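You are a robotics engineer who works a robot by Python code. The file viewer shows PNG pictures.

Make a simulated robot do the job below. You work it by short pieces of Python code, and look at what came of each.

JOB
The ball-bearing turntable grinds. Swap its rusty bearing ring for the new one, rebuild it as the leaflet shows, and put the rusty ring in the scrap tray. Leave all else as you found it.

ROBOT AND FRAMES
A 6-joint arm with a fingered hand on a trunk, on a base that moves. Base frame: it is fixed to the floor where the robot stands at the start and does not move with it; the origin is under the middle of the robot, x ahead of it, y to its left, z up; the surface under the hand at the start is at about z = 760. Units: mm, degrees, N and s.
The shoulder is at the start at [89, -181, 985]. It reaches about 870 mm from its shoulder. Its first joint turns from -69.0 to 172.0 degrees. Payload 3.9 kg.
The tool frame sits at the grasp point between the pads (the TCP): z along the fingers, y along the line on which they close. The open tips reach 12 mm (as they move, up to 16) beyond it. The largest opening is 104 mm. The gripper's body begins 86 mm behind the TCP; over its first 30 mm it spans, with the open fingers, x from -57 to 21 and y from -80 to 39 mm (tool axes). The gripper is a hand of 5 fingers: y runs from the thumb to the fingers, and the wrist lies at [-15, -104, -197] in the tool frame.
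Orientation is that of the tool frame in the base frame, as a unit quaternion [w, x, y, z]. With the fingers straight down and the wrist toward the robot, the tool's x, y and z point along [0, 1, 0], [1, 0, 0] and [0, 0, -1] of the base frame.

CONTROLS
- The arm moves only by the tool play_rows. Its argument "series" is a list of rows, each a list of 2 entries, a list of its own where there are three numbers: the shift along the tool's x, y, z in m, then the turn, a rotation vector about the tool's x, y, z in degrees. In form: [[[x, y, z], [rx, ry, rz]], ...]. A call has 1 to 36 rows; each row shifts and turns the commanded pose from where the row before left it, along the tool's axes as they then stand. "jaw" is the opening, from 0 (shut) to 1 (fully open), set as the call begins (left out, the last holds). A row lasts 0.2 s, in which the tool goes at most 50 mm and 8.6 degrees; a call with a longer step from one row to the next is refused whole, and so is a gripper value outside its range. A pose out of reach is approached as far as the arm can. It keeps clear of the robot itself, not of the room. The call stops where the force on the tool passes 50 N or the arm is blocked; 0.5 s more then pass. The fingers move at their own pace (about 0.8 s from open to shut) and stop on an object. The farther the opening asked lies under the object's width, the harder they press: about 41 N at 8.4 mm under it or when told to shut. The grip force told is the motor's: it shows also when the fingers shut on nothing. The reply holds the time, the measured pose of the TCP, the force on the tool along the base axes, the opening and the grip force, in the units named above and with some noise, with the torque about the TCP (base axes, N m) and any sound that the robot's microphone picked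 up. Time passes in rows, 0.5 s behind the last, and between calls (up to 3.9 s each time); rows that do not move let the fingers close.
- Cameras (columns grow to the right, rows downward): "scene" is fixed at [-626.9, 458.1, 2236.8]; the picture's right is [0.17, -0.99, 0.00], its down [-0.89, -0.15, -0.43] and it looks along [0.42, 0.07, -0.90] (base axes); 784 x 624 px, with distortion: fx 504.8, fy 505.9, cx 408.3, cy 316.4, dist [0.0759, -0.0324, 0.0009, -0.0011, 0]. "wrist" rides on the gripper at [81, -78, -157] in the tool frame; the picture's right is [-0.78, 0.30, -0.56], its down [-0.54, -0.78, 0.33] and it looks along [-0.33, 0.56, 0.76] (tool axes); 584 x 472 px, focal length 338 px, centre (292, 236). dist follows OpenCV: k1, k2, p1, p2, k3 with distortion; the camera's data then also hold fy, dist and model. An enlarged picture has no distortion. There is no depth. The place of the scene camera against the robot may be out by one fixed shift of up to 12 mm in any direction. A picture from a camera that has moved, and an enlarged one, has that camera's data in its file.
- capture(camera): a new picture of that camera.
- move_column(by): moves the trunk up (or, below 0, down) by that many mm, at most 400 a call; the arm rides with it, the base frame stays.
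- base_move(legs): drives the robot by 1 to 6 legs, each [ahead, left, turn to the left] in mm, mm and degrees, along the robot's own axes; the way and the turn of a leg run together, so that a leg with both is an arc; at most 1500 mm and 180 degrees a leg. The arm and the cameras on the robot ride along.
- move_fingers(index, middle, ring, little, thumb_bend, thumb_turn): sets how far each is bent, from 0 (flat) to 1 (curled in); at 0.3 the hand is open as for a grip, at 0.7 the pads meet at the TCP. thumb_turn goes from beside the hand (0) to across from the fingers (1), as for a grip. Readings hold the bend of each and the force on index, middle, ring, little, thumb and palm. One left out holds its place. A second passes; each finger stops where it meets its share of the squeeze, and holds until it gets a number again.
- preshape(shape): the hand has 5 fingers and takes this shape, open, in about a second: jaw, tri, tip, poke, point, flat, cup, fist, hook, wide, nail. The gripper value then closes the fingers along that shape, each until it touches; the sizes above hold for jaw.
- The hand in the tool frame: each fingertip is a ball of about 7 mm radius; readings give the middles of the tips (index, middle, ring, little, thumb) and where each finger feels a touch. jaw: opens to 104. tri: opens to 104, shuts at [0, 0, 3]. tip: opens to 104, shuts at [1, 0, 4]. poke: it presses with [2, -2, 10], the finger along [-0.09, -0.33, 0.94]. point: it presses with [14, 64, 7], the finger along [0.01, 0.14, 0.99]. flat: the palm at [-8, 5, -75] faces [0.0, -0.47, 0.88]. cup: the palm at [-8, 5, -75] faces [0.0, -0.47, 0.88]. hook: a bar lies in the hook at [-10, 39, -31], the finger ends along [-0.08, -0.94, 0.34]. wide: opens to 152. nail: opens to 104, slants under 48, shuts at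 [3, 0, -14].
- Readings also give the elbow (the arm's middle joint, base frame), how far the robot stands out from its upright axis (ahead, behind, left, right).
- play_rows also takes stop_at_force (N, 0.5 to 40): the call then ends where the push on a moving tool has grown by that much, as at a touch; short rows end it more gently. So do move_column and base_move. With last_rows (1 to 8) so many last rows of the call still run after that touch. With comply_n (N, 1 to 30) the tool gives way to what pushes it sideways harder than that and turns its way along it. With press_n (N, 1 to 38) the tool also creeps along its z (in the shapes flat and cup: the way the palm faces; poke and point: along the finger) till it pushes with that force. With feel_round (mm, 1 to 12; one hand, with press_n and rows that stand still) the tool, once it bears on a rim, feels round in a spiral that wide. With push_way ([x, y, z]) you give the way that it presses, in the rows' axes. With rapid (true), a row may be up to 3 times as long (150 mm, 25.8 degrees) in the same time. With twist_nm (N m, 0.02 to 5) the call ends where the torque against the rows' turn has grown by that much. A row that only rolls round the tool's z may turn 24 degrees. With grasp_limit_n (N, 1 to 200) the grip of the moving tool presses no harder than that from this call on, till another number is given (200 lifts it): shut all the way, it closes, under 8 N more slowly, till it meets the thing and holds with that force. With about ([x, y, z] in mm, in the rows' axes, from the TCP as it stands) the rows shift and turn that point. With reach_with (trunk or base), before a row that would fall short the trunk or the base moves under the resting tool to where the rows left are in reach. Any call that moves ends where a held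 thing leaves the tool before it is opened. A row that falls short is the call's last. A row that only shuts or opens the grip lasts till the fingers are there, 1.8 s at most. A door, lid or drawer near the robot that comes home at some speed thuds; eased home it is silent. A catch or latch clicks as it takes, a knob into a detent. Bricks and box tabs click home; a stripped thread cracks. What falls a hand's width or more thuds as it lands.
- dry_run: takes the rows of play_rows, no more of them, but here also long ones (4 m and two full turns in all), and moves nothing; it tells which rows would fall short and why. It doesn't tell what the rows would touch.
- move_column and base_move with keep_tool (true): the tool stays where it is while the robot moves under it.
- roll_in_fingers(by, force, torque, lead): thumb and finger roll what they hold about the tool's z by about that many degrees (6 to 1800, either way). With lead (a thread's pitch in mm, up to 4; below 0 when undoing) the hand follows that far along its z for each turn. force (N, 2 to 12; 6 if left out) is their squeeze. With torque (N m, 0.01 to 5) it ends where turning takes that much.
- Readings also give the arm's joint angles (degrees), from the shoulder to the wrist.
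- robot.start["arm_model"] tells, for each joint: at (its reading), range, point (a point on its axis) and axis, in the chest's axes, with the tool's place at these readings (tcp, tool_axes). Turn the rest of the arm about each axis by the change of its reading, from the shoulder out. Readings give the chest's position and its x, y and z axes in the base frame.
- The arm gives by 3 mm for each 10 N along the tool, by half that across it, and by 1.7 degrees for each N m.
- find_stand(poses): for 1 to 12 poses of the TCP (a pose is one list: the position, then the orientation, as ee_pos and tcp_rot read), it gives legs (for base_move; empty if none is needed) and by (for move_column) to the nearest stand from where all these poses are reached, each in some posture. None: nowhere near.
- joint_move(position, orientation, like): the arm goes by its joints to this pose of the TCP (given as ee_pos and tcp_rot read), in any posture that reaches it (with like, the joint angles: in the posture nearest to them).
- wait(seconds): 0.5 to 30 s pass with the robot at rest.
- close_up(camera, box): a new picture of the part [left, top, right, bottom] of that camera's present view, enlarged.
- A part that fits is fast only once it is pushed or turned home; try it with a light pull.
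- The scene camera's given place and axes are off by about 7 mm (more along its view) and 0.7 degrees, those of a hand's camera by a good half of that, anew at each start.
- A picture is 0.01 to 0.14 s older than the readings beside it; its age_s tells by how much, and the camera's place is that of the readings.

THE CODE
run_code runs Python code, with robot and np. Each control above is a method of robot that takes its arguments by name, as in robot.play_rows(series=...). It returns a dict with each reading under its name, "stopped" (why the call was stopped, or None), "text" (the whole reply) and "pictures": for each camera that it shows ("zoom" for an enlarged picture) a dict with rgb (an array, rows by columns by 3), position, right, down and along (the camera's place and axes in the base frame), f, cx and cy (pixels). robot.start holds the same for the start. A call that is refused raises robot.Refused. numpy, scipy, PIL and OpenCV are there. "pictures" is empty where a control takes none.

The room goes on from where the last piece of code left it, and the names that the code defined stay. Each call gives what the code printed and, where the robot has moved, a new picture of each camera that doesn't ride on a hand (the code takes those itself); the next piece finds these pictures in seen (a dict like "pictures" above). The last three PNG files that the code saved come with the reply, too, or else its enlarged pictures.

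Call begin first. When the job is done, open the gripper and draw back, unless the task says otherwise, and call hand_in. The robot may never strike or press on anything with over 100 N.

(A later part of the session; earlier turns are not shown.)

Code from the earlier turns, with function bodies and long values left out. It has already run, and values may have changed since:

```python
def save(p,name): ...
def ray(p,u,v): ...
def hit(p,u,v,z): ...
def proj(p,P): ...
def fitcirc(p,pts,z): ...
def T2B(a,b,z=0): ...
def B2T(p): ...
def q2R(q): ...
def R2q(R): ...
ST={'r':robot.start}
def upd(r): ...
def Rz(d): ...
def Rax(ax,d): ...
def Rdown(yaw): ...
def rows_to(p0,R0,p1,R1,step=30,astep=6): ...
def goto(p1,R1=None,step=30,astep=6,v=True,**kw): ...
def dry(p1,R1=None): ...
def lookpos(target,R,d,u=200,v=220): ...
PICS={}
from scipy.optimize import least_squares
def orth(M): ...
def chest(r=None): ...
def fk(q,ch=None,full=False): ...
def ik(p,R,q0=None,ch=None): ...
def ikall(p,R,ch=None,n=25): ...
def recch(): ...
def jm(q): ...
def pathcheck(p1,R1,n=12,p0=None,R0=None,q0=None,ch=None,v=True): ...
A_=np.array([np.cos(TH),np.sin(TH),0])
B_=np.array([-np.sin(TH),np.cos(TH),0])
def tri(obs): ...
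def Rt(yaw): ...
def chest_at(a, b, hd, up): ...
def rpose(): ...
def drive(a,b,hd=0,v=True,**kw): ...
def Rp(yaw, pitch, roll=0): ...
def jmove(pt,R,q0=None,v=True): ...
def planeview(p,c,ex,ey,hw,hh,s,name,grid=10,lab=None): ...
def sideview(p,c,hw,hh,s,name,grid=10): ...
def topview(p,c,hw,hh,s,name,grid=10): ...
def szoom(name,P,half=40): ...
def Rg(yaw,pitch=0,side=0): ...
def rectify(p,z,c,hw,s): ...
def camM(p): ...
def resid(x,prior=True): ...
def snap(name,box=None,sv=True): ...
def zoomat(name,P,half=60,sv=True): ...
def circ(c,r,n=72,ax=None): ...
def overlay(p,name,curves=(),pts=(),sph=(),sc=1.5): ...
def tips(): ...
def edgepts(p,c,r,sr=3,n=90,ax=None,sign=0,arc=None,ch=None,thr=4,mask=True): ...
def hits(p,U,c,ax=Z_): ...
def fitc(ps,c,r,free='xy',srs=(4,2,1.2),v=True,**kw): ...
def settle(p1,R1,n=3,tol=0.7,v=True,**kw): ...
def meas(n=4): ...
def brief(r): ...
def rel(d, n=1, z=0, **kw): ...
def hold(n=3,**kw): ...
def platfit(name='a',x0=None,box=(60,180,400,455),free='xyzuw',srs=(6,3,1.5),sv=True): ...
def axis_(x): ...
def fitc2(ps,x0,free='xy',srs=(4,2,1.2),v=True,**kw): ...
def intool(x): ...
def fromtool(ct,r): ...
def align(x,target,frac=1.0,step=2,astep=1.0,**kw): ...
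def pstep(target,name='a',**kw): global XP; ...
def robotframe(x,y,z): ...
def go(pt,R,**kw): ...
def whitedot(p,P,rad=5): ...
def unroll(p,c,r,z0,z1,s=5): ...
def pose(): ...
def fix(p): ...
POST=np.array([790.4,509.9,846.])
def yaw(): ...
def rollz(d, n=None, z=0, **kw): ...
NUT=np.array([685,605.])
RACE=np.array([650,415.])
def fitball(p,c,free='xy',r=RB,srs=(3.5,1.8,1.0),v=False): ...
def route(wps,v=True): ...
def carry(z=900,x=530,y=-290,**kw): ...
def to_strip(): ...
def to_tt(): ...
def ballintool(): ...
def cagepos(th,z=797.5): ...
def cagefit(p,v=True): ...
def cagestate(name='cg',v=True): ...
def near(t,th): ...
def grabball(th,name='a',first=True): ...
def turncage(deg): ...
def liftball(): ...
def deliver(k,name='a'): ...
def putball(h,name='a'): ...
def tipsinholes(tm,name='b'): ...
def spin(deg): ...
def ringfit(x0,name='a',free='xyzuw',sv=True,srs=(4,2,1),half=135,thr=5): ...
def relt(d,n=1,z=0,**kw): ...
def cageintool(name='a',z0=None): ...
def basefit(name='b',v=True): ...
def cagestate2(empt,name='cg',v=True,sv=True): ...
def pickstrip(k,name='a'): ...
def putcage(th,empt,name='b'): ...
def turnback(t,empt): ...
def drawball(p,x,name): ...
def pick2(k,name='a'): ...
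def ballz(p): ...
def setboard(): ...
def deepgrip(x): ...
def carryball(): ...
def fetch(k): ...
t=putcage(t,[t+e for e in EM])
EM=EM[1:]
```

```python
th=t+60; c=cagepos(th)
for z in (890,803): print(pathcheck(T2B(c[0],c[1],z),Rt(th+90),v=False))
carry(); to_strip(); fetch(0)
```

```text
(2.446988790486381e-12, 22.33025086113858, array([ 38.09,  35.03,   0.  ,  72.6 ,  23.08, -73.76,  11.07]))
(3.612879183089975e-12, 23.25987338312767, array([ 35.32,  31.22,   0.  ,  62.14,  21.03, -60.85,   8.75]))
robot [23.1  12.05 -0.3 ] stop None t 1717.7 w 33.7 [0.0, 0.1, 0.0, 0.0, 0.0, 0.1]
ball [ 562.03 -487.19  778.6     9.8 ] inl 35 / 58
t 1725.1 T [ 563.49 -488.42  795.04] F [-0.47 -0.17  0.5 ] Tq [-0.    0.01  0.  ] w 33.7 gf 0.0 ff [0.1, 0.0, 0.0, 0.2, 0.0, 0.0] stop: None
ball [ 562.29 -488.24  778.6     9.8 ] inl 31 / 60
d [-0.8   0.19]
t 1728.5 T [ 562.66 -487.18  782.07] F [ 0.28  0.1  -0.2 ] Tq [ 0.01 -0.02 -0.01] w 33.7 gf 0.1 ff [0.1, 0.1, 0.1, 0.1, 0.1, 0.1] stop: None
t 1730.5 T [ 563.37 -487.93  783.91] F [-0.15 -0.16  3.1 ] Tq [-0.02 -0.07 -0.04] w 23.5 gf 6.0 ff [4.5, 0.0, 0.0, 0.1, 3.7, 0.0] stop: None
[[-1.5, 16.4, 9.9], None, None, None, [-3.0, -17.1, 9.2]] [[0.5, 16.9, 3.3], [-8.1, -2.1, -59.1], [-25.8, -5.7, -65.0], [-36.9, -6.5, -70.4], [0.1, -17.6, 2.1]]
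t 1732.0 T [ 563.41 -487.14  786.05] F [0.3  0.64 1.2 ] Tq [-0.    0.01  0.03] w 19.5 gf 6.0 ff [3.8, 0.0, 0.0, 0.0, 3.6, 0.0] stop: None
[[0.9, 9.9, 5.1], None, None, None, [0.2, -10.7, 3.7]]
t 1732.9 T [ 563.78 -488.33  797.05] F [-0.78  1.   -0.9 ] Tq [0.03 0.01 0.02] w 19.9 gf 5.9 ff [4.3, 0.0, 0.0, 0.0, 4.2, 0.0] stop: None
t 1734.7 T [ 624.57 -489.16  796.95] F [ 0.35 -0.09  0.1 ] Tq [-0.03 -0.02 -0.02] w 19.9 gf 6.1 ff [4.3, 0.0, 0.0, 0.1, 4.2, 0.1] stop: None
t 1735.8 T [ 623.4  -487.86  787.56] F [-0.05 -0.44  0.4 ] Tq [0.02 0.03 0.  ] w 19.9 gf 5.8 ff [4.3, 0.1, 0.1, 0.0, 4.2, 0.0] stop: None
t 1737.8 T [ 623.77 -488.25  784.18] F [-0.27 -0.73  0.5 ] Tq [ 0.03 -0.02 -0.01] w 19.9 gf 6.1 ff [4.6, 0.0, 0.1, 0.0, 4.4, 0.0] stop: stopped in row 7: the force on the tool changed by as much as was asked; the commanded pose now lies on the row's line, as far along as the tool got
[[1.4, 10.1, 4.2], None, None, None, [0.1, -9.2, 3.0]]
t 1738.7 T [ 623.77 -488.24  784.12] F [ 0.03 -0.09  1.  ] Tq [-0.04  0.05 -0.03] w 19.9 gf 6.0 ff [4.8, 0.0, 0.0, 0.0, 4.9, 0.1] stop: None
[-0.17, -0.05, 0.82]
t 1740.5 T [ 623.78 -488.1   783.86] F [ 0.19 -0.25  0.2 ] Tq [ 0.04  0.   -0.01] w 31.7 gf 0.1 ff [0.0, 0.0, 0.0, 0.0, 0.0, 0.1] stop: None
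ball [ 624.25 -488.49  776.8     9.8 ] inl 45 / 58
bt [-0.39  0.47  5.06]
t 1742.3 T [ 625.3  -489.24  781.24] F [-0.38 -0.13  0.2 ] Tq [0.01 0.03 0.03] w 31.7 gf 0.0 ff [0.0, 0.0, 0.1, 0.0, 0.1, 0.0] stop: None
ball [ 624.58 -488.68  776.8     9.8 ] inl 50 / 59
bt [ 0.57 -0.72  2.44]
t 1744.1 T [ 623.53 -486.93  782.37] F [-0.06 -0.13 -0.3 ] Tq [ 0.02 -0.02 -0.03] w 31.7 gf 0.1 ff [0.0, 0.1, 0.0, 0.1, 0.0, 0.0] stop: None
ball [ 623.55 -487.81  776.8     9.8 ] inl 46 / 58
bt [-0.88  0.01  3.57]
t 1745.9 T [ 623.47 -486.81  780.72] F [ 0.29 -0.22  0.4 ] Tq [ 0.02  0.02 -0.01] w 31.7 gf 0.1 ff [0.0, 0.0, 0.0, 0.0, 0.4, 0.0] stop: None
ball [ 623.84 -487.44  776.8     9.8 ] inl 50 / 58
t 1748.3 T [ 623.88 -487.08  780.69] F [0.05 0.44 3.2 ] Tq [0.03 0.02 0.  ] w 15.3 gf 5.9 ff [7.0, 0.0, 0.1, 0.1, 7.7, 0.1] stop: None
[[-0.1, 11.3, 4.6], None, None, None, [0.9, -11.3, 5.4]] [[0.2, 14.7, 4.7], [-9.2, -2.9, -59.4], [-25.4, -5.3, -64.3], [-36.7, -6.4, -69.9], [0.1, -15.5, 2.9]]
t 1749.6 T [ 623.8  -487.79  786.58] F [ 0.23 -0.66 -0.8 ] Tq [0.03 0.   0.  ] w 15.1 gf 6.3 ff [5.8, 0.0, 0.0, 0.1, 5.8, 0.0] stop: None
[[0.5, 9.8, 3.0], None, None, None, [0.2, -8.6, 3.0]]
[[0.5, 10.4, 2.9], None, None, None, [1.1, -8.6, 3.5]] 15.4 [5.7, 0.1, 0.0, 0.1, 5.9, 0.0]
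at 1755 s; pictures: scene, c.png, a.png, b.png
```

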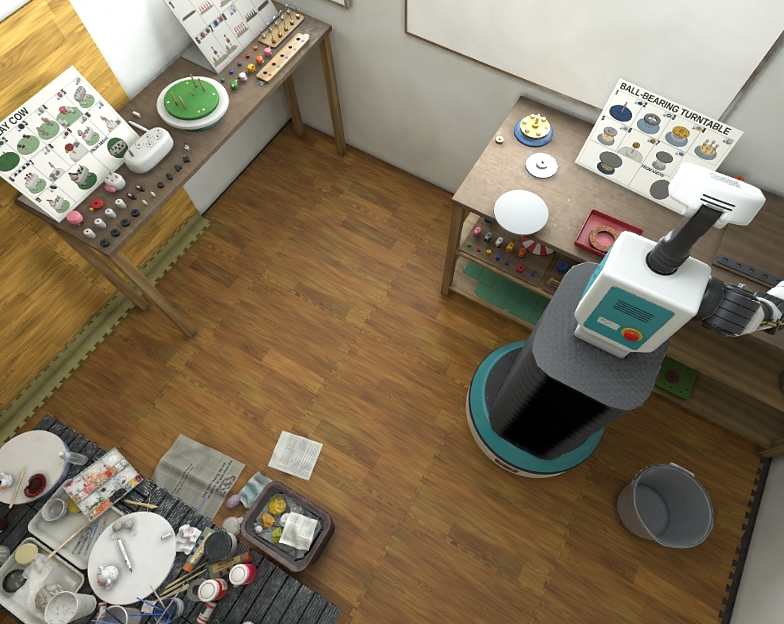

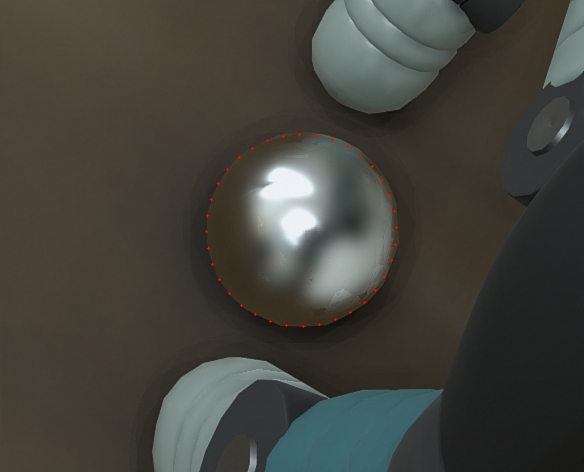

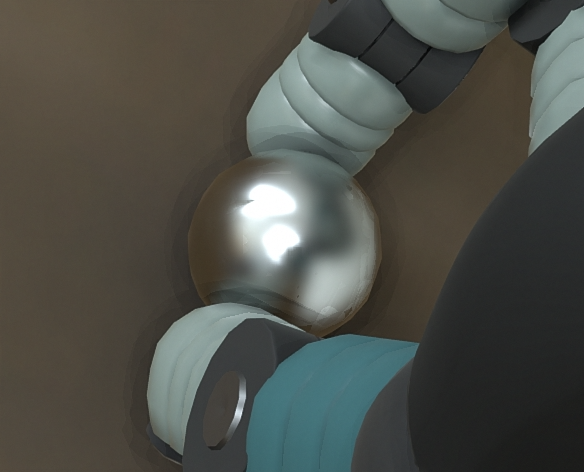

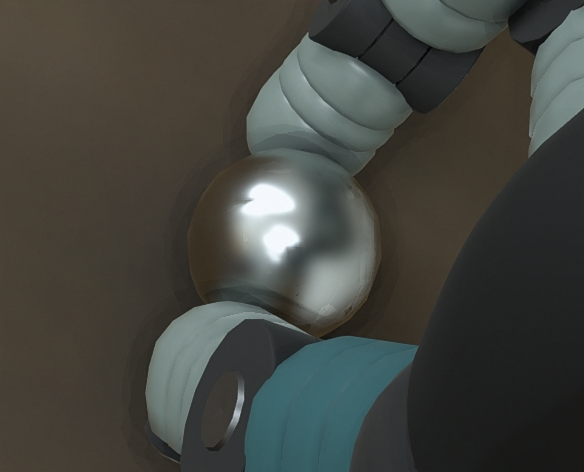

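```python
carryball()
t=putcage(t+60,[t+60]); print(t)
```

```text
[ 0.68 -0.12  4.85] 16.7
robot [ 25.35 621.62  31.9 ] stop None t 1765.8 w 16.8 [5.8, 0.0, 0.0, 0.0, 5.9, 0.0]
[ 0.6  -0.1   4.97]
cage [789.72 511.24 791.04] dtheta 0.1 score 35.4 7.0
d [  0.22   1.12 -31.4 ]
t 1774.5 T [797.44 467.42 813.48] F [-0.9   0.74 -0.2 ] Tq [0.   0.02 0.  ] w 15.4 gf 5.9 ff [5.5, 0.0, 0.1, 0.0, 5.6, 0.0] stop: None
cage [790.63 510.44 791.75] dtheta -0.1 score 20.3 9.4
d [ -0.39   0.32 -17.16]
t 1778.5 T [796.81 467.25 804.62] F [-0.14 -1.11  1.  ] Tq [0.03 0.04 0.  ] w 15.5 gf 5.8 ff [5.8, 0.0, 0.0, 0.0, 6.6, 0.0] stop: stopped in row 17: the force on the tool changed by as much as was asked; the commanded pose now lies on the row's line, as far along as the tool got
final d [ 0.24  0.47 -8.3 ]
t 1780.5 T [796.82 467.35 804.57] F [ 1.33 -0.16  0.9 ] Tq [-0.02  0.02  0.  ] w 31.5 gf 0.1 ff [0.7, 0.0, 0.1, 0.1, 0.1, 0.1] stop: None
t 1782.0 T [797.29 467.4  828.86] F [0.15 0.16 0.6 ] Tq [0.01 0.01 0.01] w 31.7 gf 0.0 ff [0.1, 0.1, 0.1, 0.1, 0.1, 0.0] stop: None
-81.76771357644378
at 1783 s; pictures: scene, b.png
```

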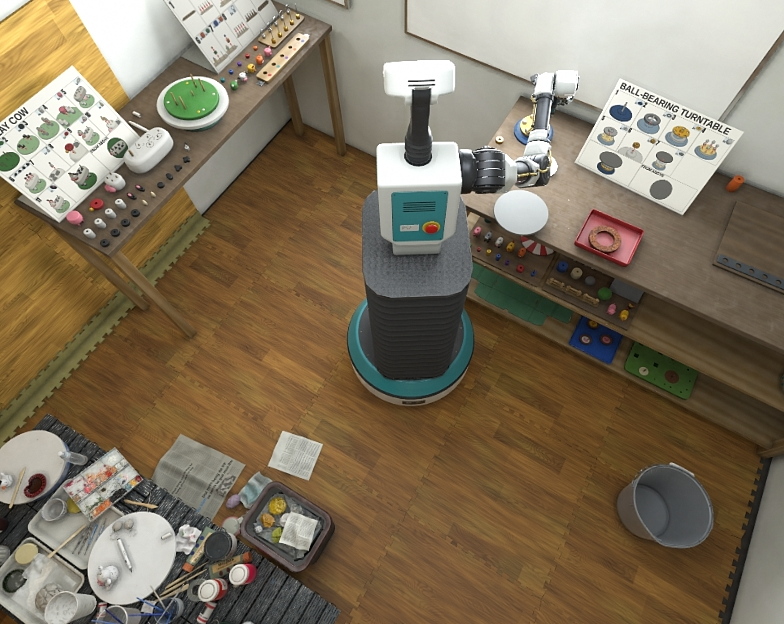

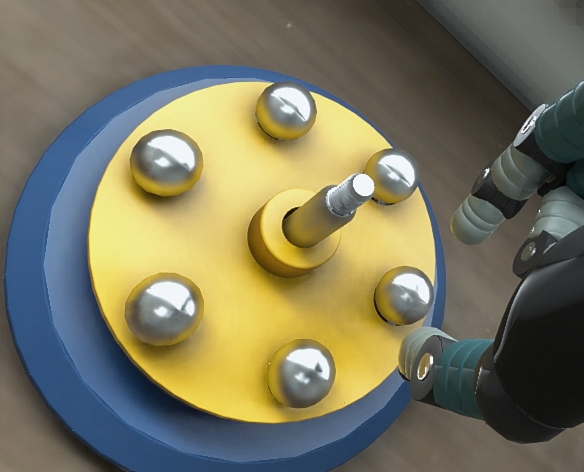

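```python
r=robot.close_up(camera='scene',box=[570,70,750,220]); save(r['pictures']['zoom'],'leaf.png')
print([k for k in PICS][-60:])
```

```text
['a', 'board1', 'board1z', 'board2', 'board2z', 'ref', 'side1', 'side1z', 'b', 'c', 'x', 'tt', 'n1', 'n2', 'n3', 'n4', 'n5', 'n6', 'before', 'n1b', 'n2b', 's2', 'race0', 'balls', 's1', 'cg', 'd', 'ring1', 'ring2', 'h', 'cage0', 'rust', 'tray']
at 1783 s; pictures: leaf.png
```

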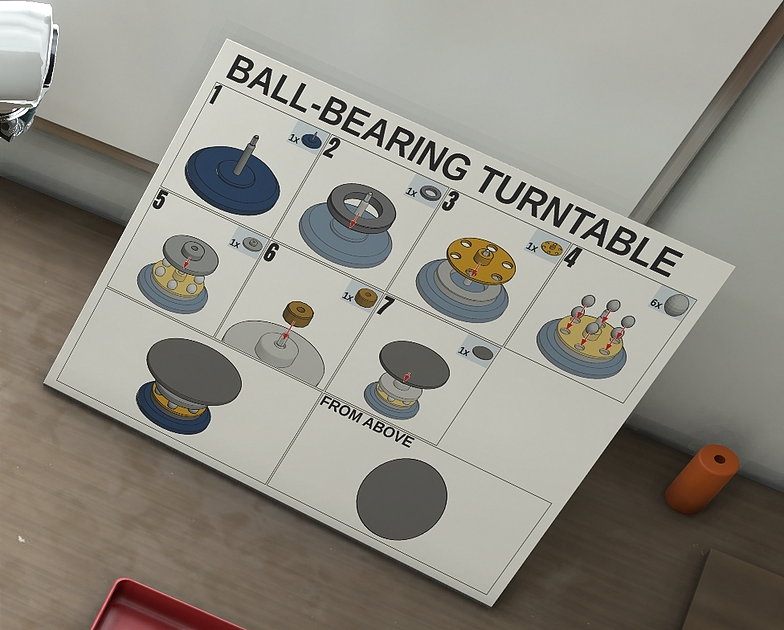

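```python
go((650,415,880),Rt(-30),step=20,astep=4,v=False)
r=upd(robot.preshape(shape='tri')); r=hold(4,jaw=0.6)
go((650,415,835),Rt(-30),step=10,v=False,stop_at_force=4); hold(2)
p=zoomat('a',T2B(650,415,775),130)
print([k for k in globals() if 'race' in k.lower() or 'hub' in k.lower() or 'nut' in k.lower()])
```

```text
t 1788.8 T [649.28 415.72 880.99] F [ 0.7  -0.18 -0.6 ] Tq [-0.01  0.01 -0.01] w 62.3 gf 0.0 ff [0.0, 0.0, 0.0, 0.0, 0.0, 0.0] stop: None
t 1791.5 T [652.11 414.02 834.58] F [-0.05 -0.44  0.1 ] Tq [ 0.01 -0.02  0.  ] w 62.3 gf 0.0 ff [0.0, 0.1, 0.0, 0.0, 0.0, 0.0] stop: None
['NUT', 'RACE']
at 1792 s; pictures: scene, a.png
```

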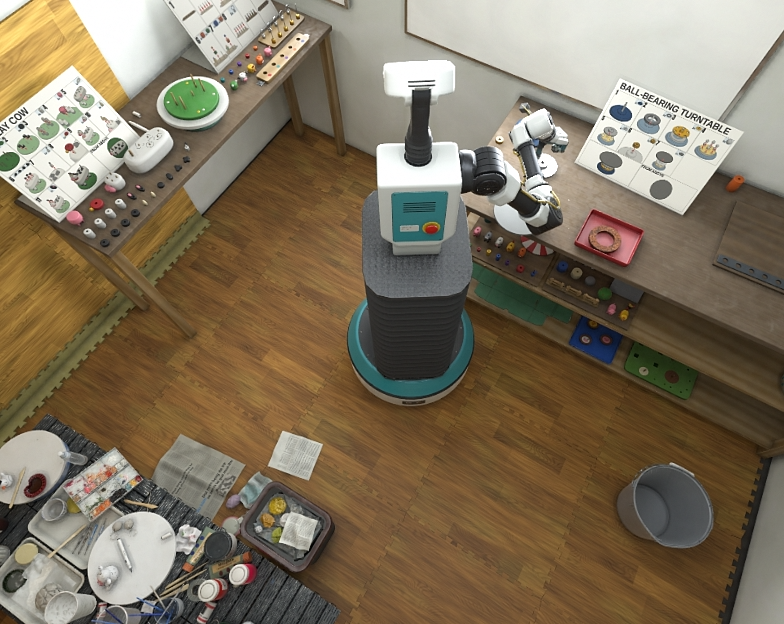

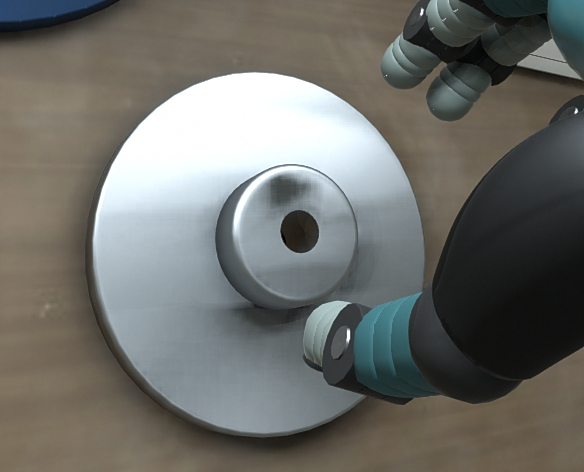

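```python
print(RACE,NUT)
h0=B2T(hit(p,300,231,783.5)); print(h0)
xh=fitc2(p,[h0[0],h0[1],783.5,6.75,0,0],'xyr',(2,1.2,.8),thr=5,n=40)
xd=fitc2(p,[h0[0],h0[1],770,57.75,0,0],'xyz',(3,2,1),thr=5,n=90)
overlay(p,'a',[circ(T2B(*xh[:3]),xh[3],30),circ(T2B(*xd[:3]),xd[3],90),circ(T2B(*xh[:3]),22,50)])
print(ST['r']['fingertips'])
```

```text
[650. 415.] [685. 605.]
[650.31 416.58 783.5 ]
fit [650.16 416.55 783.5    6.56   0.     0.  ] n [40] inl 40 med px 0.07
fit [650.91 415.2  765.96  57.75   0.     0.  ] n [84] inl 71 med px 0.23
[[8.3, 37.8, 4.0], [-9.5, 37.7, 3.8], [-25.1, -7.7, -55.3], [-36.0, -7.9, -62.2], [-0.1, -39.5, 3.0]]
at 1792 s; pictures: a.png
```

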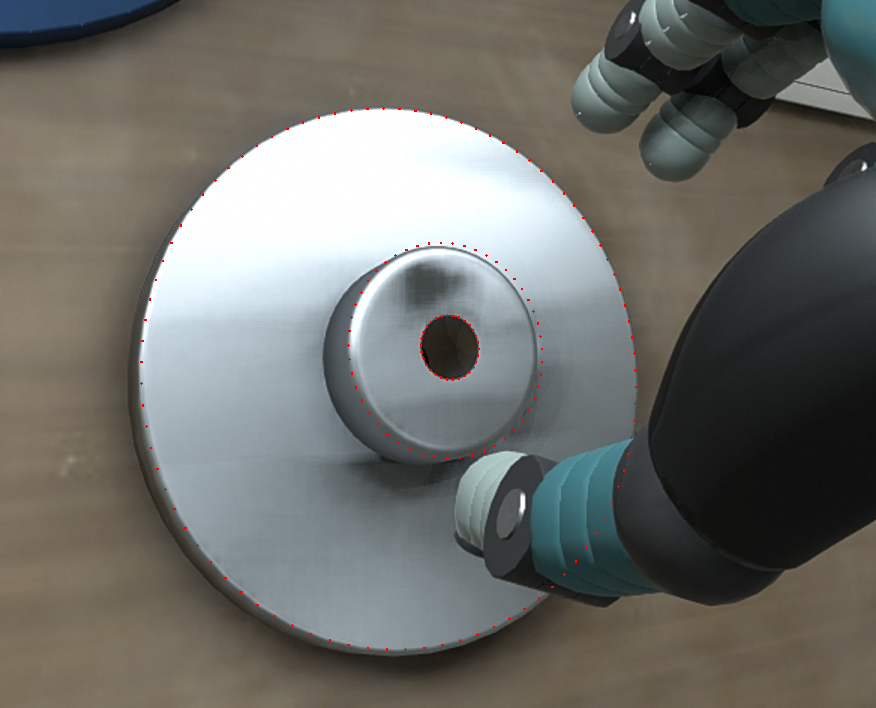

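```python
c=np.array([650.5,415.8])
P,R=pose(); d=np.r_[c,0]-B2T(P+R@np.array([0,-0.6,0]))
r=rel((d[0]*.8,d[1]*.8,800-P[2]),8,2,stop_at_force=3)
P,R=pose(); d=np.r_[c,0]-B2T(P+R@np.array([0,-0.6,0])); print(d[:2])
dd=d[:2]*.7 if np.linalg.norm(d[:2])>0.9 else (0,0)
r=rel((dd[0],dd[1],782.6-P[2]),14,2,stop_at_force=2.5)
r=hold(7,jaw=0.0,grasp_limit_n=16); print(r.get('touch'),r['fingertips'])
zoomat('a',pose()[0],150)
r=rel((0,0,10),5,3); print(r.get('touch'),r['mean force'])
p=zoomat('b',pose()[0],150)
```

```text
t 1793.9 T [650.   415.72 800.27] F [-0.01  0.63 -0.3 ] Tq [-0.02 -0.02  0.  ] w 62.3 gf 0.1 ff [0.1, 0.1, 0.1, 0.0, 0.1, 0.0] stop: None
[ 1.02 -0.22]
t 1797.6 T [651.72 414.84 781.48] F [ 0.71 -0.49  1.4 ] Tq [-0.03 -0.03  0.02] w 62.7 gf 0.0 ff [0.1, 1.3, 0.1, 0.1, 0.2, 0.1] stop: stopped in row 16: the force on the tool changed by as much as was asked; the commanded pose now lies on the row's line, as far along as the tool got
t 1799.5 T [651.04 415.12 781.19] F [-0.48  0.46  2.4 ] Tq [0.04 0.07 0.  ] w 36.0 gf 16.1 ff [7.0, 6.6, 0.0, 0.0, 15.2, 0.0] stop: None
[[7.8, 17.9, 3.5], [-6.7, 18.0, 3.9], None, None, [-0.5, -23.5, 2.7]] [[8.0, 22.2, 3.9], [-8.5, 22.5, 2.7], [-24.7, -6.9, -58.7], [-35.9, -8.0, -65.3], [0.0, -28.7, 2.4]]
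t 1801.3 T [652.09 415.15 791.25] F [-0.67  0.4  -3.8 ] Tq [-0.01  0.02 -0.03] w 34.6 gf 16.4 ff [7.5, 6.9, 0.0, 0.0, 14.9, 0.0] stop: None
[[8.5, 17.7, 4.3], [-6.5, 16.9, 3.9], None, None, [1.0, -24.1, 2.8]] [-0.57, 0.19, -3.5]
at 1801 s; pictures: scene, a.png, b.png
```

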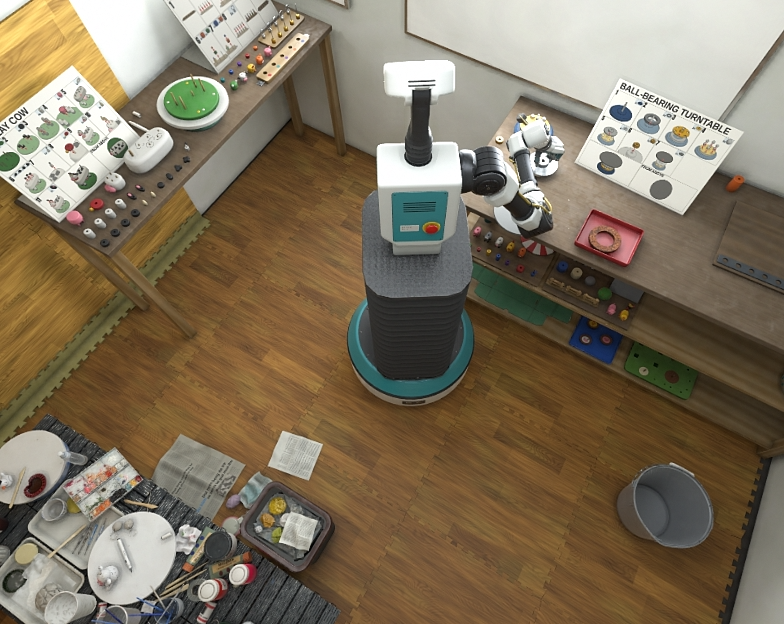

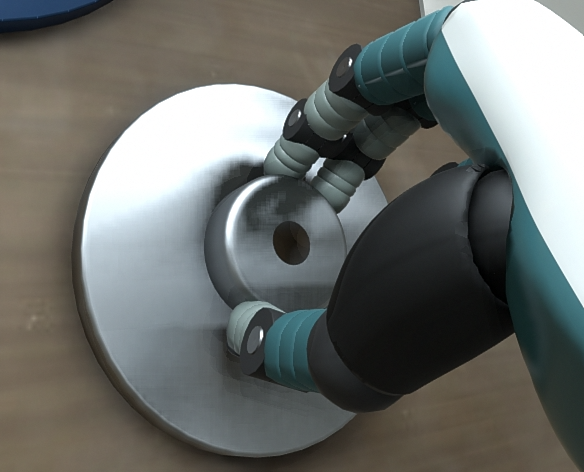

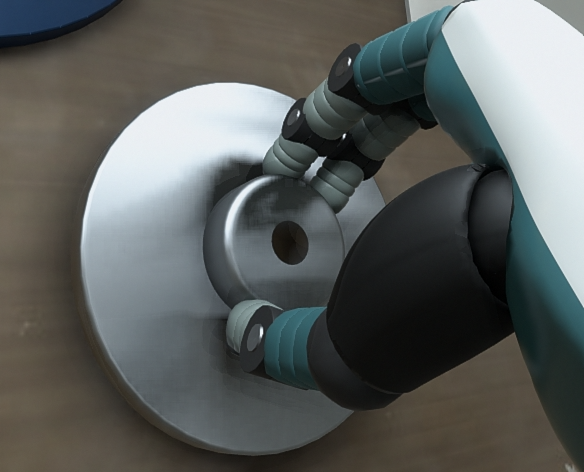

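```python
p0,R0=pose(); go((p0@A_,p0@B_,885),R0,step=12,v=False)
go((745,445,885),Rt(-30),step=12,v=False); hold(2)
def racefit(name='a'):
    P,R=pose(); p=zoomat('x',P,150,False)
    h0=B2T(hit(p,290,243,P[2]+1.5))
    xh=fitc2(p,[h0[0],h0[1],P[2]+1.5,6.6,0,0],'xy',(2,1.2,.8),thr=5,n=40)
    xd=fitc2(p,[xh[0],xh[1],P[2]-14.5,57.75,0,0],'xyzuw',(3,2,1),thr=5,n=90)
    overlay(p,name,[circ(T2B(*xh[:3]),xh[3],30),circ(T2B(*xd[:3]),xd[3],90,axis_(xd))])
    print('hole in tool',intool(xh)[0],'disc',intool(xd))
    return xh,xd
xh,xd=racefit()
p=zoomat('b',T2B(*POST),40); w=whitedot(p,T2B(790.3,510.3,846)); print(w); overlay(p,'b',[circ(T2B(*w),3,20)])
snap('c');
```

```text
t 1806.7 T [745.77 444.25 886.77] F [-0.09 -0.03 -3.4 ] Tq [-0.03 -0.01  0.  ] w 33.6 gf 15.8 ff [7.9, 7.6, 0.0, 0.1, 15.2, 0.0] stop: None
fit [743.45 446.85 888.27   6.6    0.     0.  ] n [40] inl 40 med px 0.3
fit [744.64 444.87 870.51  57.75   0.08   0.36] n [64] inl 58 med px 0.2
hole in tool [ 1.1  -3.31 -1.5 ] disc (array([-0.03, -1.26, 16.26]), array([ 0.01, -0.  , -1.  ]))
[790.89 510.15 846.  ]
at 1807 s; pictures: scene, a.png, b.png, c.png
```

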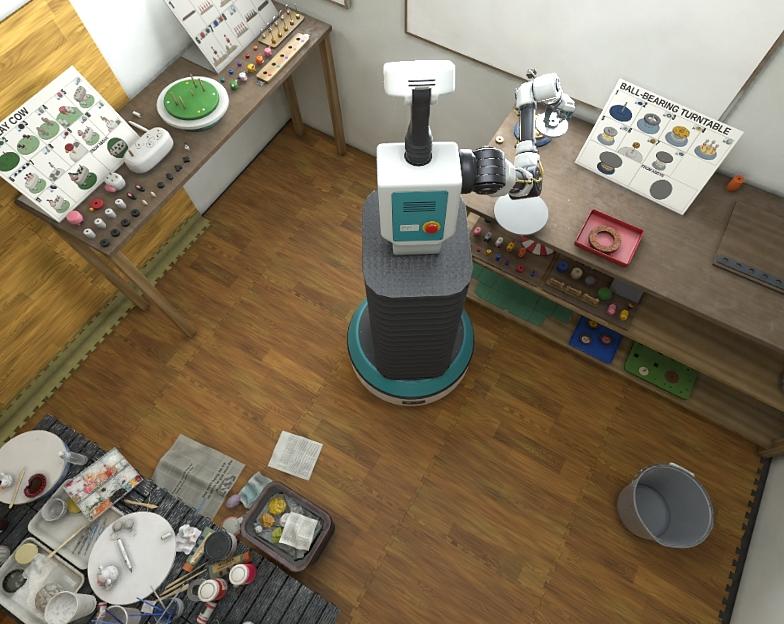

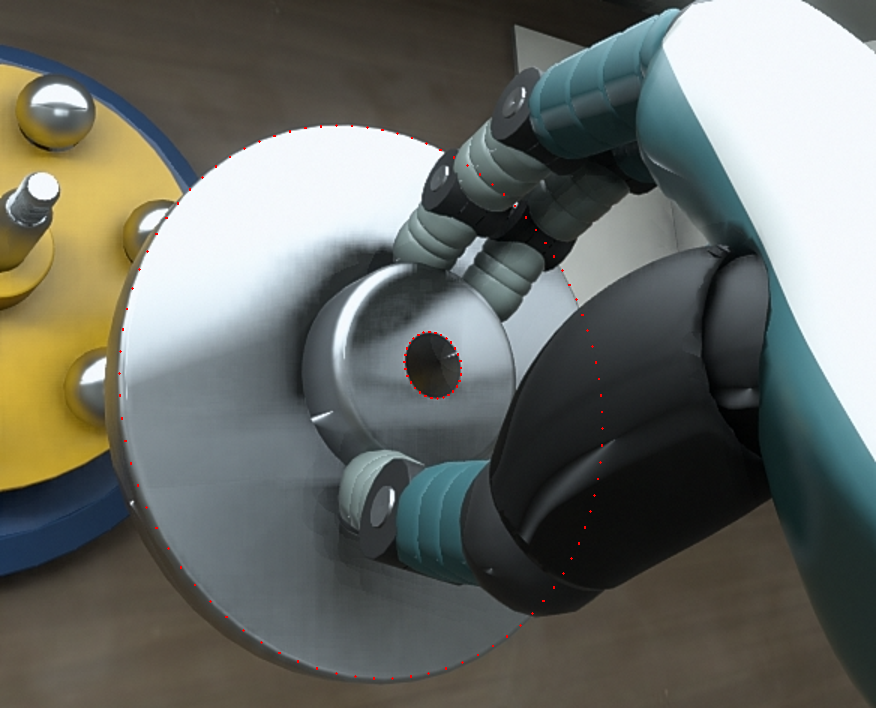

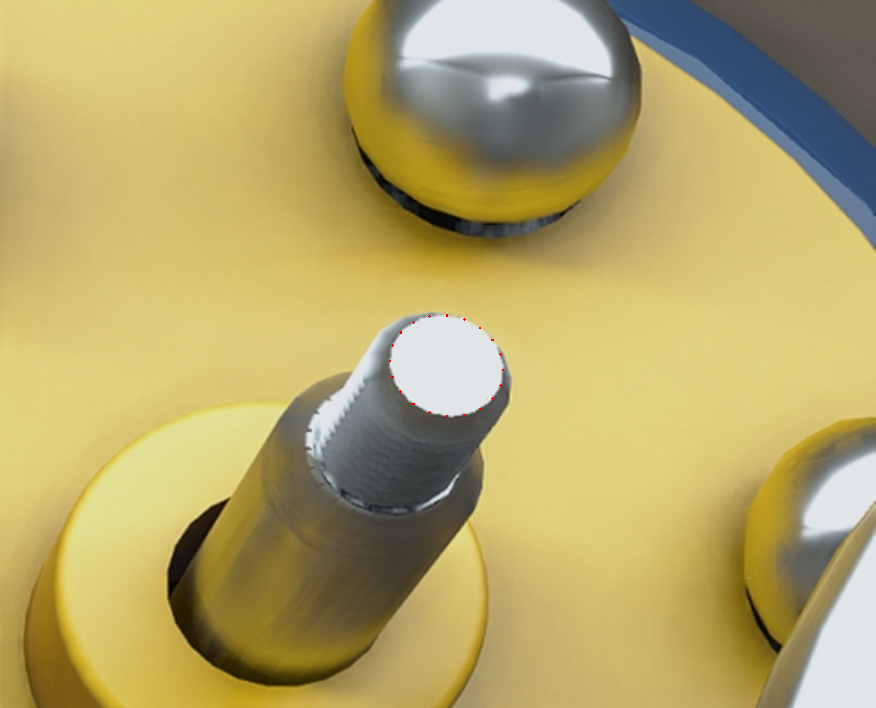

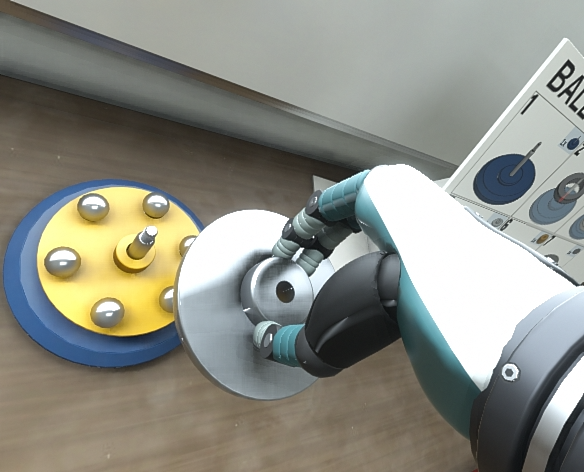

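```python
HT=np.array([0.2,-1.8,0]); PC=np.array([790.6,510.2])
R=Rt(-30); Pt=B2T(T2B(PC[0],PC[1],880)-R@HT)
go(Pt,R,step=8,v=False); hold(2)
def err(ht=None):
    P,R=pose(); return PC-B2T(P+R@(HT if ht is None else ht))[:2]
e=err(); print(e)
r=rel((e[0]*.8,e[1]*.8,871-pose()[0][2]),5,2,stop_at_force=2); e=err(); print(e)
dd=e*.7 if np.linalg.norm(e)>0.7 else (0,0)
r=rel((dd[0],dd[1],-14),14,2,stop_at_force=2); print(err())
zoomat('a',pose()[0],70);
```

```text
t 1809.7 T [792.6  509.36 877.85] F [-0.6  -0.11 -3.7 ] Tq [0.   0.   0.01] w 33.3 gf 15.8 ff [7.9, 7.7, 0.0, 0.0, 15.0, 0.1] stop: None
[-0.54 -0.23]
t 1811.3 T [791.84 508.69 871.78] F [ 0.   0.  -3.3] Tq [-0.03 -0.   -0.01] w 33.3 gf 15.9 ff [8.2, 8.3, 0.0, 0.0, 15.3, 0.0] stop: None
[0.22 0.43]
t 1814.7 T [791.28 508.84 856.41] F [ 0.34  0.54 -3.6 ] Tq [-0.04 -0.04 -0.03] w 32.6 gf 16.0 ff [7.5, 8.8, 0.0, 0.0, 15.0, 0.1] stop: None
[0.78 0.29]
at 1815 s; pictures: scene, a.png
```

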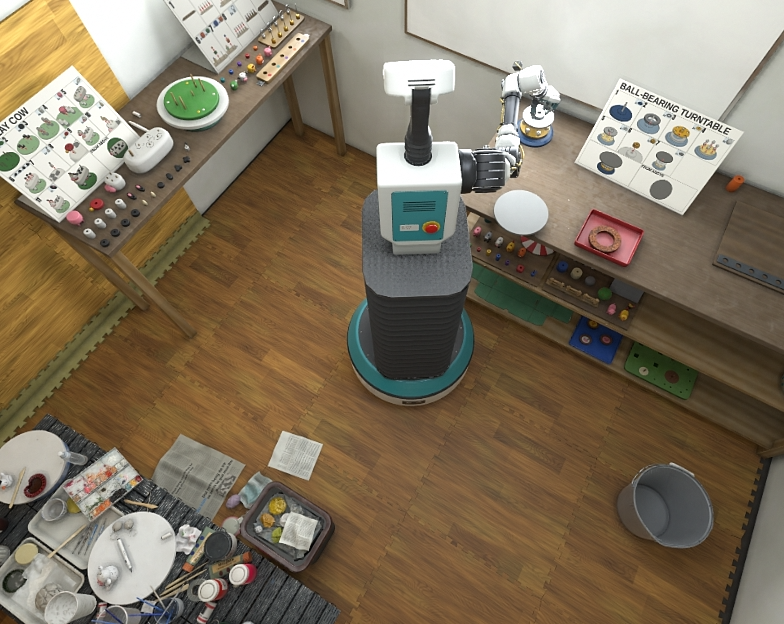

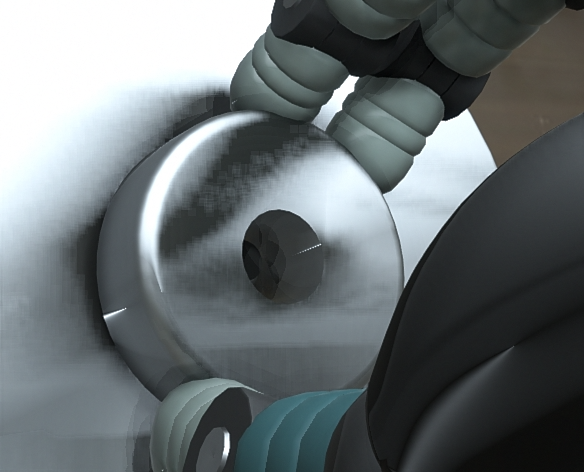

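```python
r=rel((0.3,0.1,-14),18,2,stop_at_force=2.5); print(err(),r.get('mean force'))
zoomat('a',pose()[0],70);
```

```text
t 1819.0 T [791.87 508.69 841.77] F [ 0.86 -0.33 -3.8 ] Tq [-0.02 -0.02  0.02] w 32.5 gf 15.7 ff [8.3, 8.8, 0.1, 0.2, 14.6, 0.1] stop: None
[0.18 0.44] [0.87, -0.61, -2.97]
at 1819 s; pictures: scene, a.png
```

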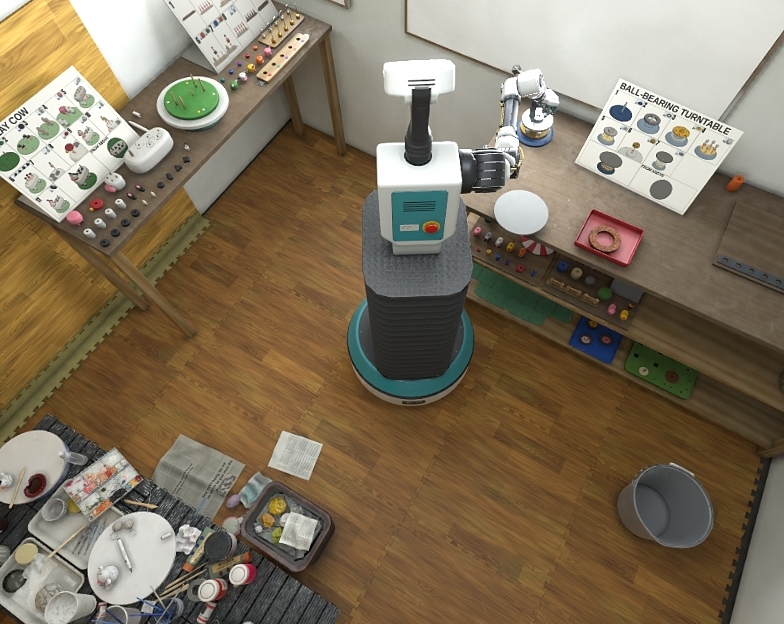

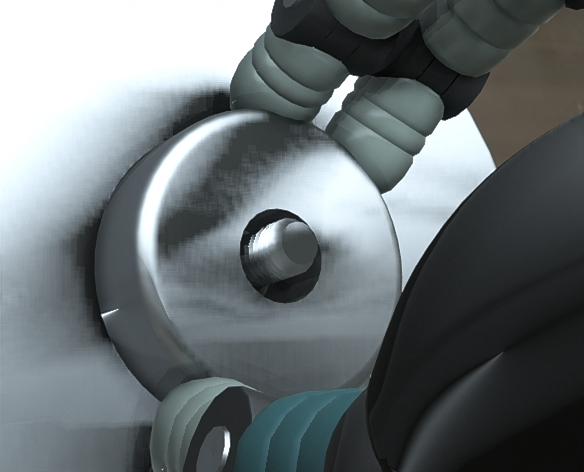

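```python
r=rel((0.4,-0.1,-16),22,0,stop_at_force=3.5); r=hold(3); print(err(),r.get('mean force'))
if pose()[0][2]<831.5:
    r=hold(5,jaw=0.6); r=rel((0,0,35),7,1)
    p=zoomat('a',T2B(PC[0],PC[1],820),130)
    xd=fitc2(p,[PC[0],PC[1],816,57.75,0,0],'xyzuw',(3,2,1),thr=5,n=90)
else: zoomat('a',pose()[0],70)
```

```text
t 1823.5 T [792.08 509.26 831.61] F [-1.12  0.77 -1.6 ] Tq [ 0.03  0.02 -0.02] w 32.6 gf 15.8 ff [8.7, 8.7, 0.2, 0.1, 15.8, 0.0] stop: stopped in row 20: the force on the tool changed by as much as was asked; the commanded pose now lies on the row's line, as far along as the tool got
t 1824.3 T [792.14 509.21 831.61] F [-0.38 -0.13 -1.4 ] Tq [0.05 0.05 0.02] w 32.6 gf 15.7 ff [8.6, 8.8, 0.0, 0.0, 15.7, 0.1] stop: None
[-0.08 -0.08] [0.06, -0.03, -0.83]
at 1824 s; pictures: scene, a.png
```

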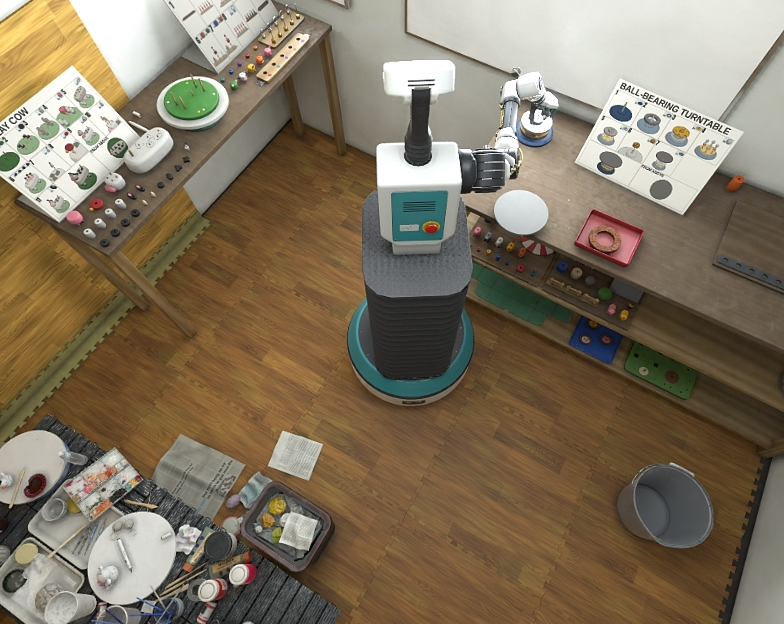

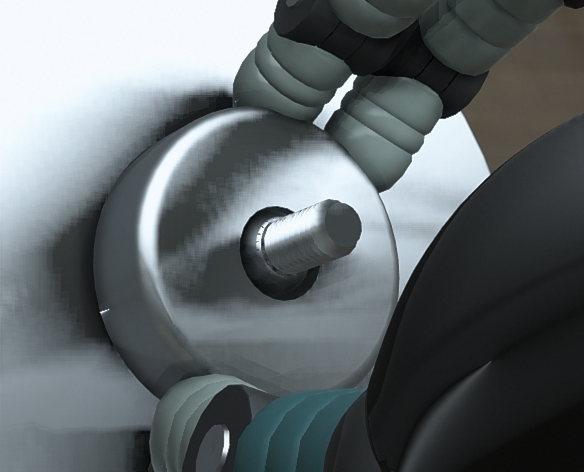

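```python
r=rel((0,0,-3),8,0,stop_at_force=3); r=hold(3); print(err(),r.get('mean force'))
r=hold(5,jaw=0.6); r=rel((0,0,35),7,1)
p=zoomat('a',T2B(PC[0],PC[1],820),130)
xd=fitc2(p,[PC[0],PC[1],816,57.75,0,0],'xyzuw',(3,2,1),thr=5,n=90)
p=zoomat('b',T2B(PC[0],PC[1],836),35)
q=PICS['race0']; 
try:
    xd0=fitc2(q,[791.4,510.4,816,57.75,0,0],'xyzuw',(5,3,2,1),thr=5,n=90); save(q,'c.png')
except Exception as e: print(e)
```

```text
t 1826.3 T [792.78 508.67 831.05] F [0.34 0.23 0.3 ] Tq [0.02 0.04 0.03] w 32.6 gf 16.0 ff [8.7, 8.8, 0.0, 0.0, 15.8, 0.0] stop: stopped in row 7: the force on the tool changed by as much as was asked; the commanded pose now lies on the row's line, as far along as the tool got
t 1827.0 T [792.78 508.74 831.18] F [-0.28 -0.1  -1.3 ] Tq [ 0.02  0.02 -0.02] w 32.6 gf 15.7 ff [8.5, 8.8, 0.0, 0.0, 15.7, 0.0] stop: None
[-0.73  0.39] [0.31, -0.11, -1.52]
t 1829.0 T [792.9  508.93 830.89] F [ 0.14 -0.69  0.6 ] Tq [ 0.04 -0.03 -0.01] w 63.8 gf 0.0 ff [0.1, 0.1, 0.0, 0.1, 0.0, 0.0] stop: None
t 1830.8 T [791.34 507.87 865.41] F [ 0.87  0.84 -0.7 ] Tq [0.02 0.02 0.  ] w 63.8 gf 0.0 ff [0.0, 0.0, 0.0, 0.1, 0.0, 0.0] stop: None
fit [792.42 508.95 813.32  57.75   0.17   0.16] n [78] inl 64 med px 0.19
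few edges
at 1831 s; pictures: scene, a.png, b.png, c.png
```

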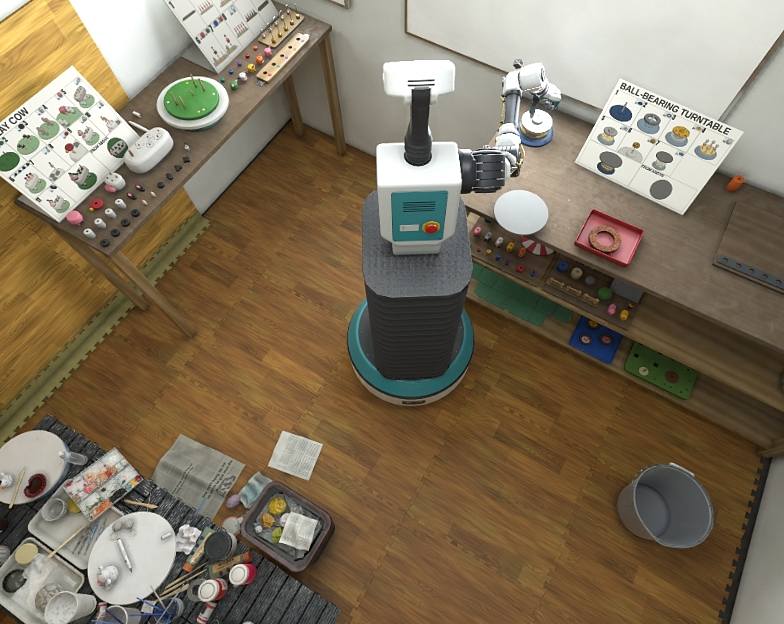

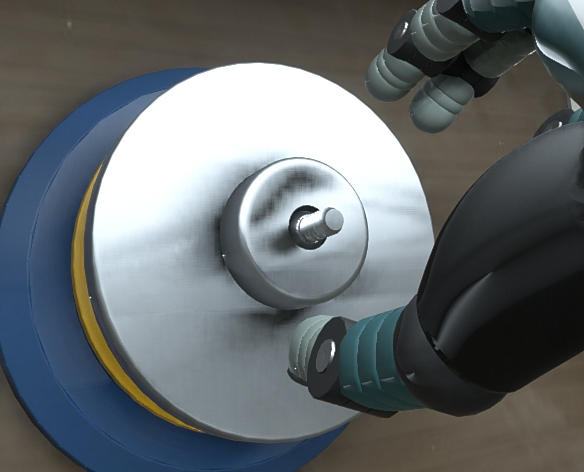

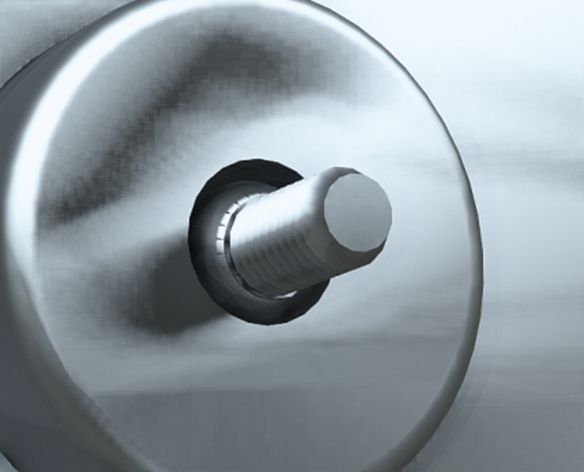

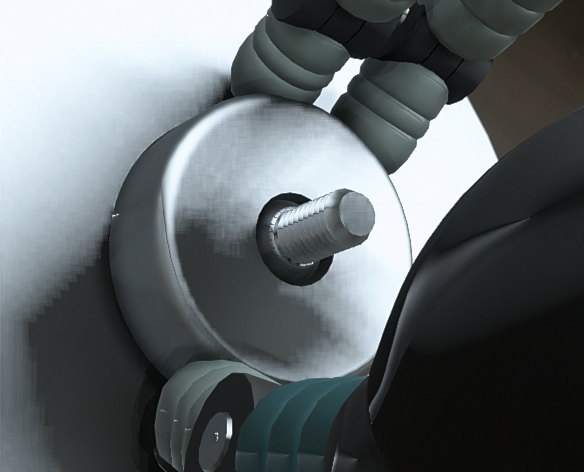

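```python
p0,R0=pose(); go((p0@A_,p0@B_,890),R0,step=12,v=False)
go((685,606,890),Rt(0),step=20,astep=4,v=False)
r=upd(robot.preshape(shape='tip')); r=hold(4,jaw=0.42)
go((685,606,812),Rt(0),step=10,v=False,stop_at_force=4); hold(2)
p=zoomat('a',T2B(685,606,768),55); print(ST['r']['joint angles'])
```

```text
t 1836.8 T [685.21 604.15 890.05] F [0.  0.  0.3] Tq [ 0.03 -0.01 -0.02] w 42.2 gf 0.0 ff [0.1, 0.0, 0.1, 0.0, 0.1, 0.0] stop: None
t 1840.9 T [683.13 606.78 809.74] F [ 0.04 -0.41  0.1 ] Tq [ 0.   -0.01 -0.04] w 42.3 gf 0.1 ff [0.0, 0.0, 0.0, 0.0, 0.0, 0.0] stop: None
[23.6, 12.3, 0.0, 90.1, -6.5, -78.4, 30.3]
at 1841 s; pictures: scene, a.png
```

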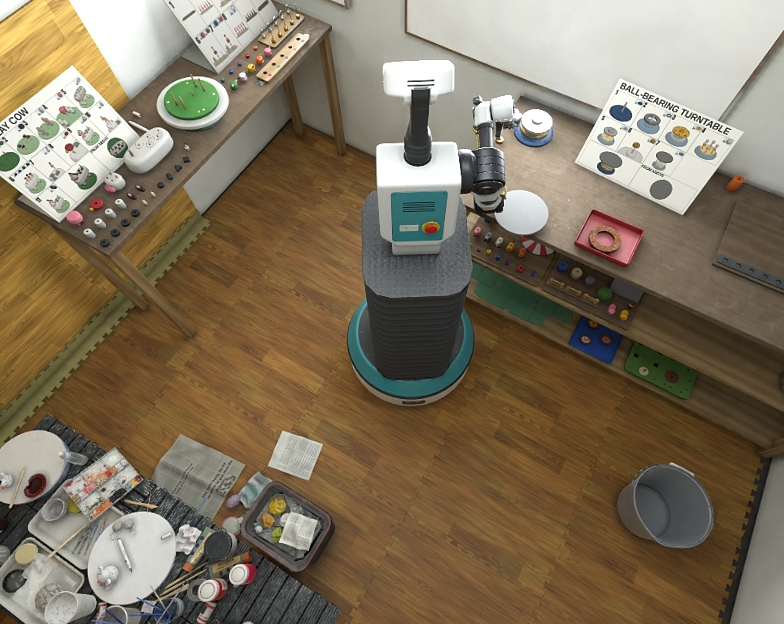

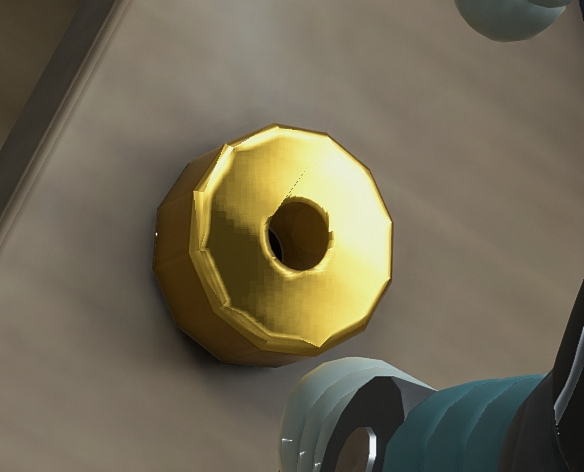

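```python
V=[(276,124),(327,133),(369,168),(392,223),(390,280),(365,328),(320,355)]
W=np.array([B2T(hit(p,u,v,771.3))[:2] for u,v in V])
def f(x):
    an=np.radians(x[3]-30*np.arange(len(W))); return (W-x[:2]-x[2]*np.c_[np.cos(an),np.sin(an)]).ravel()
c0=B2T(hit(p,298,235,772.5))[:2]; print(c0)
a0=np.degrees(np.arctan2(*(W[0]-c0)[::-1]))
s=least_squares(f,[*c0,15,a0]); print(s.x,np.abs(s.fun).max())
NC=s.x[:2]; va=s.x[3]; fl=(va+15+15)%30-15; print('flat normal nearest to a axis',fl)
print(B2T(Rt(10)[:,1]))
```

```text
[683.94 607.21]
[684.1  606.85  14.67  36.17] 0.2884762045685889
flat normal nearest to a axis -8.828395982450417
[0.98 0.17 0.  ]
at 1841 s; pictures: none, as the robot has not moved
```

```python
c=np.array([684.0,607.0]); R=Rt(-8.8)
go(B2T(T2B(c[0],c[1],790)-R@np.array([0,-0.8,0])),R,step=6,astep=3,v=False,stop_at_force=3); hold(2)
p=zoomat('x',T2B(c[0],c[1],770),55,False); xh=fitc2(p,[c[0],c[1],772.5,4.3,0,0],'xyr',(1.5,1,.6),thr=5,n=40); overlay(p,'a',[circ(T2B(*xh[:3]),xh[3],24),circ(T2B(*xh[:2],771.3),14.67,36)])
if np.linalg.norm(xh[:2]-c)<2: c=(xh[:2]+c)/2
P,R=pose(); d=np.r_[c,0]-B2T(P+R@np.array([0.2,-0.8,0])); print(d[:2])
dd=d[:2]*.7 if np.linalg.norm(d[:2])>0.8 else (0,0)
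r=rel((dd[0],dd[1],774.0-P[2]),14,2,stop_at_force=2)
P,R=pose(); print('nut in tool',R.T@(T2B(*c,768)-P),yaw())
zoomat('b',pose()[0],70);
```

```text
t 1842.6 T [684.73 606.44 791.42] F [-0.05 -0.44  0.8 ] Tq [-0.01  0.02 -0.03] w 42.3 gf 0.1 ff [0.0, 0.0, 0.1, 0.0, 0.0, 0.0] stop: None
fit [684.83 605.54 772.5    4.65   0.     0.  ] n [40] inl 18 med px 1.13
[ 0.44 -0.49]
t 1846.0 T [685.47 606.87 775.21] F [-0.46 -0.48  0.1 ] Tq [-0.01 -0.    0.01] w 42.3 gf 0.0 ff [0.0, 0.1, 0.0, 0.0, 0.0, 0.1] stop: None
nut in tool [-0.77 -0.94  7.21] -8.907549728248009
at 1846 s; pictures: scene, a.png, b.png
```

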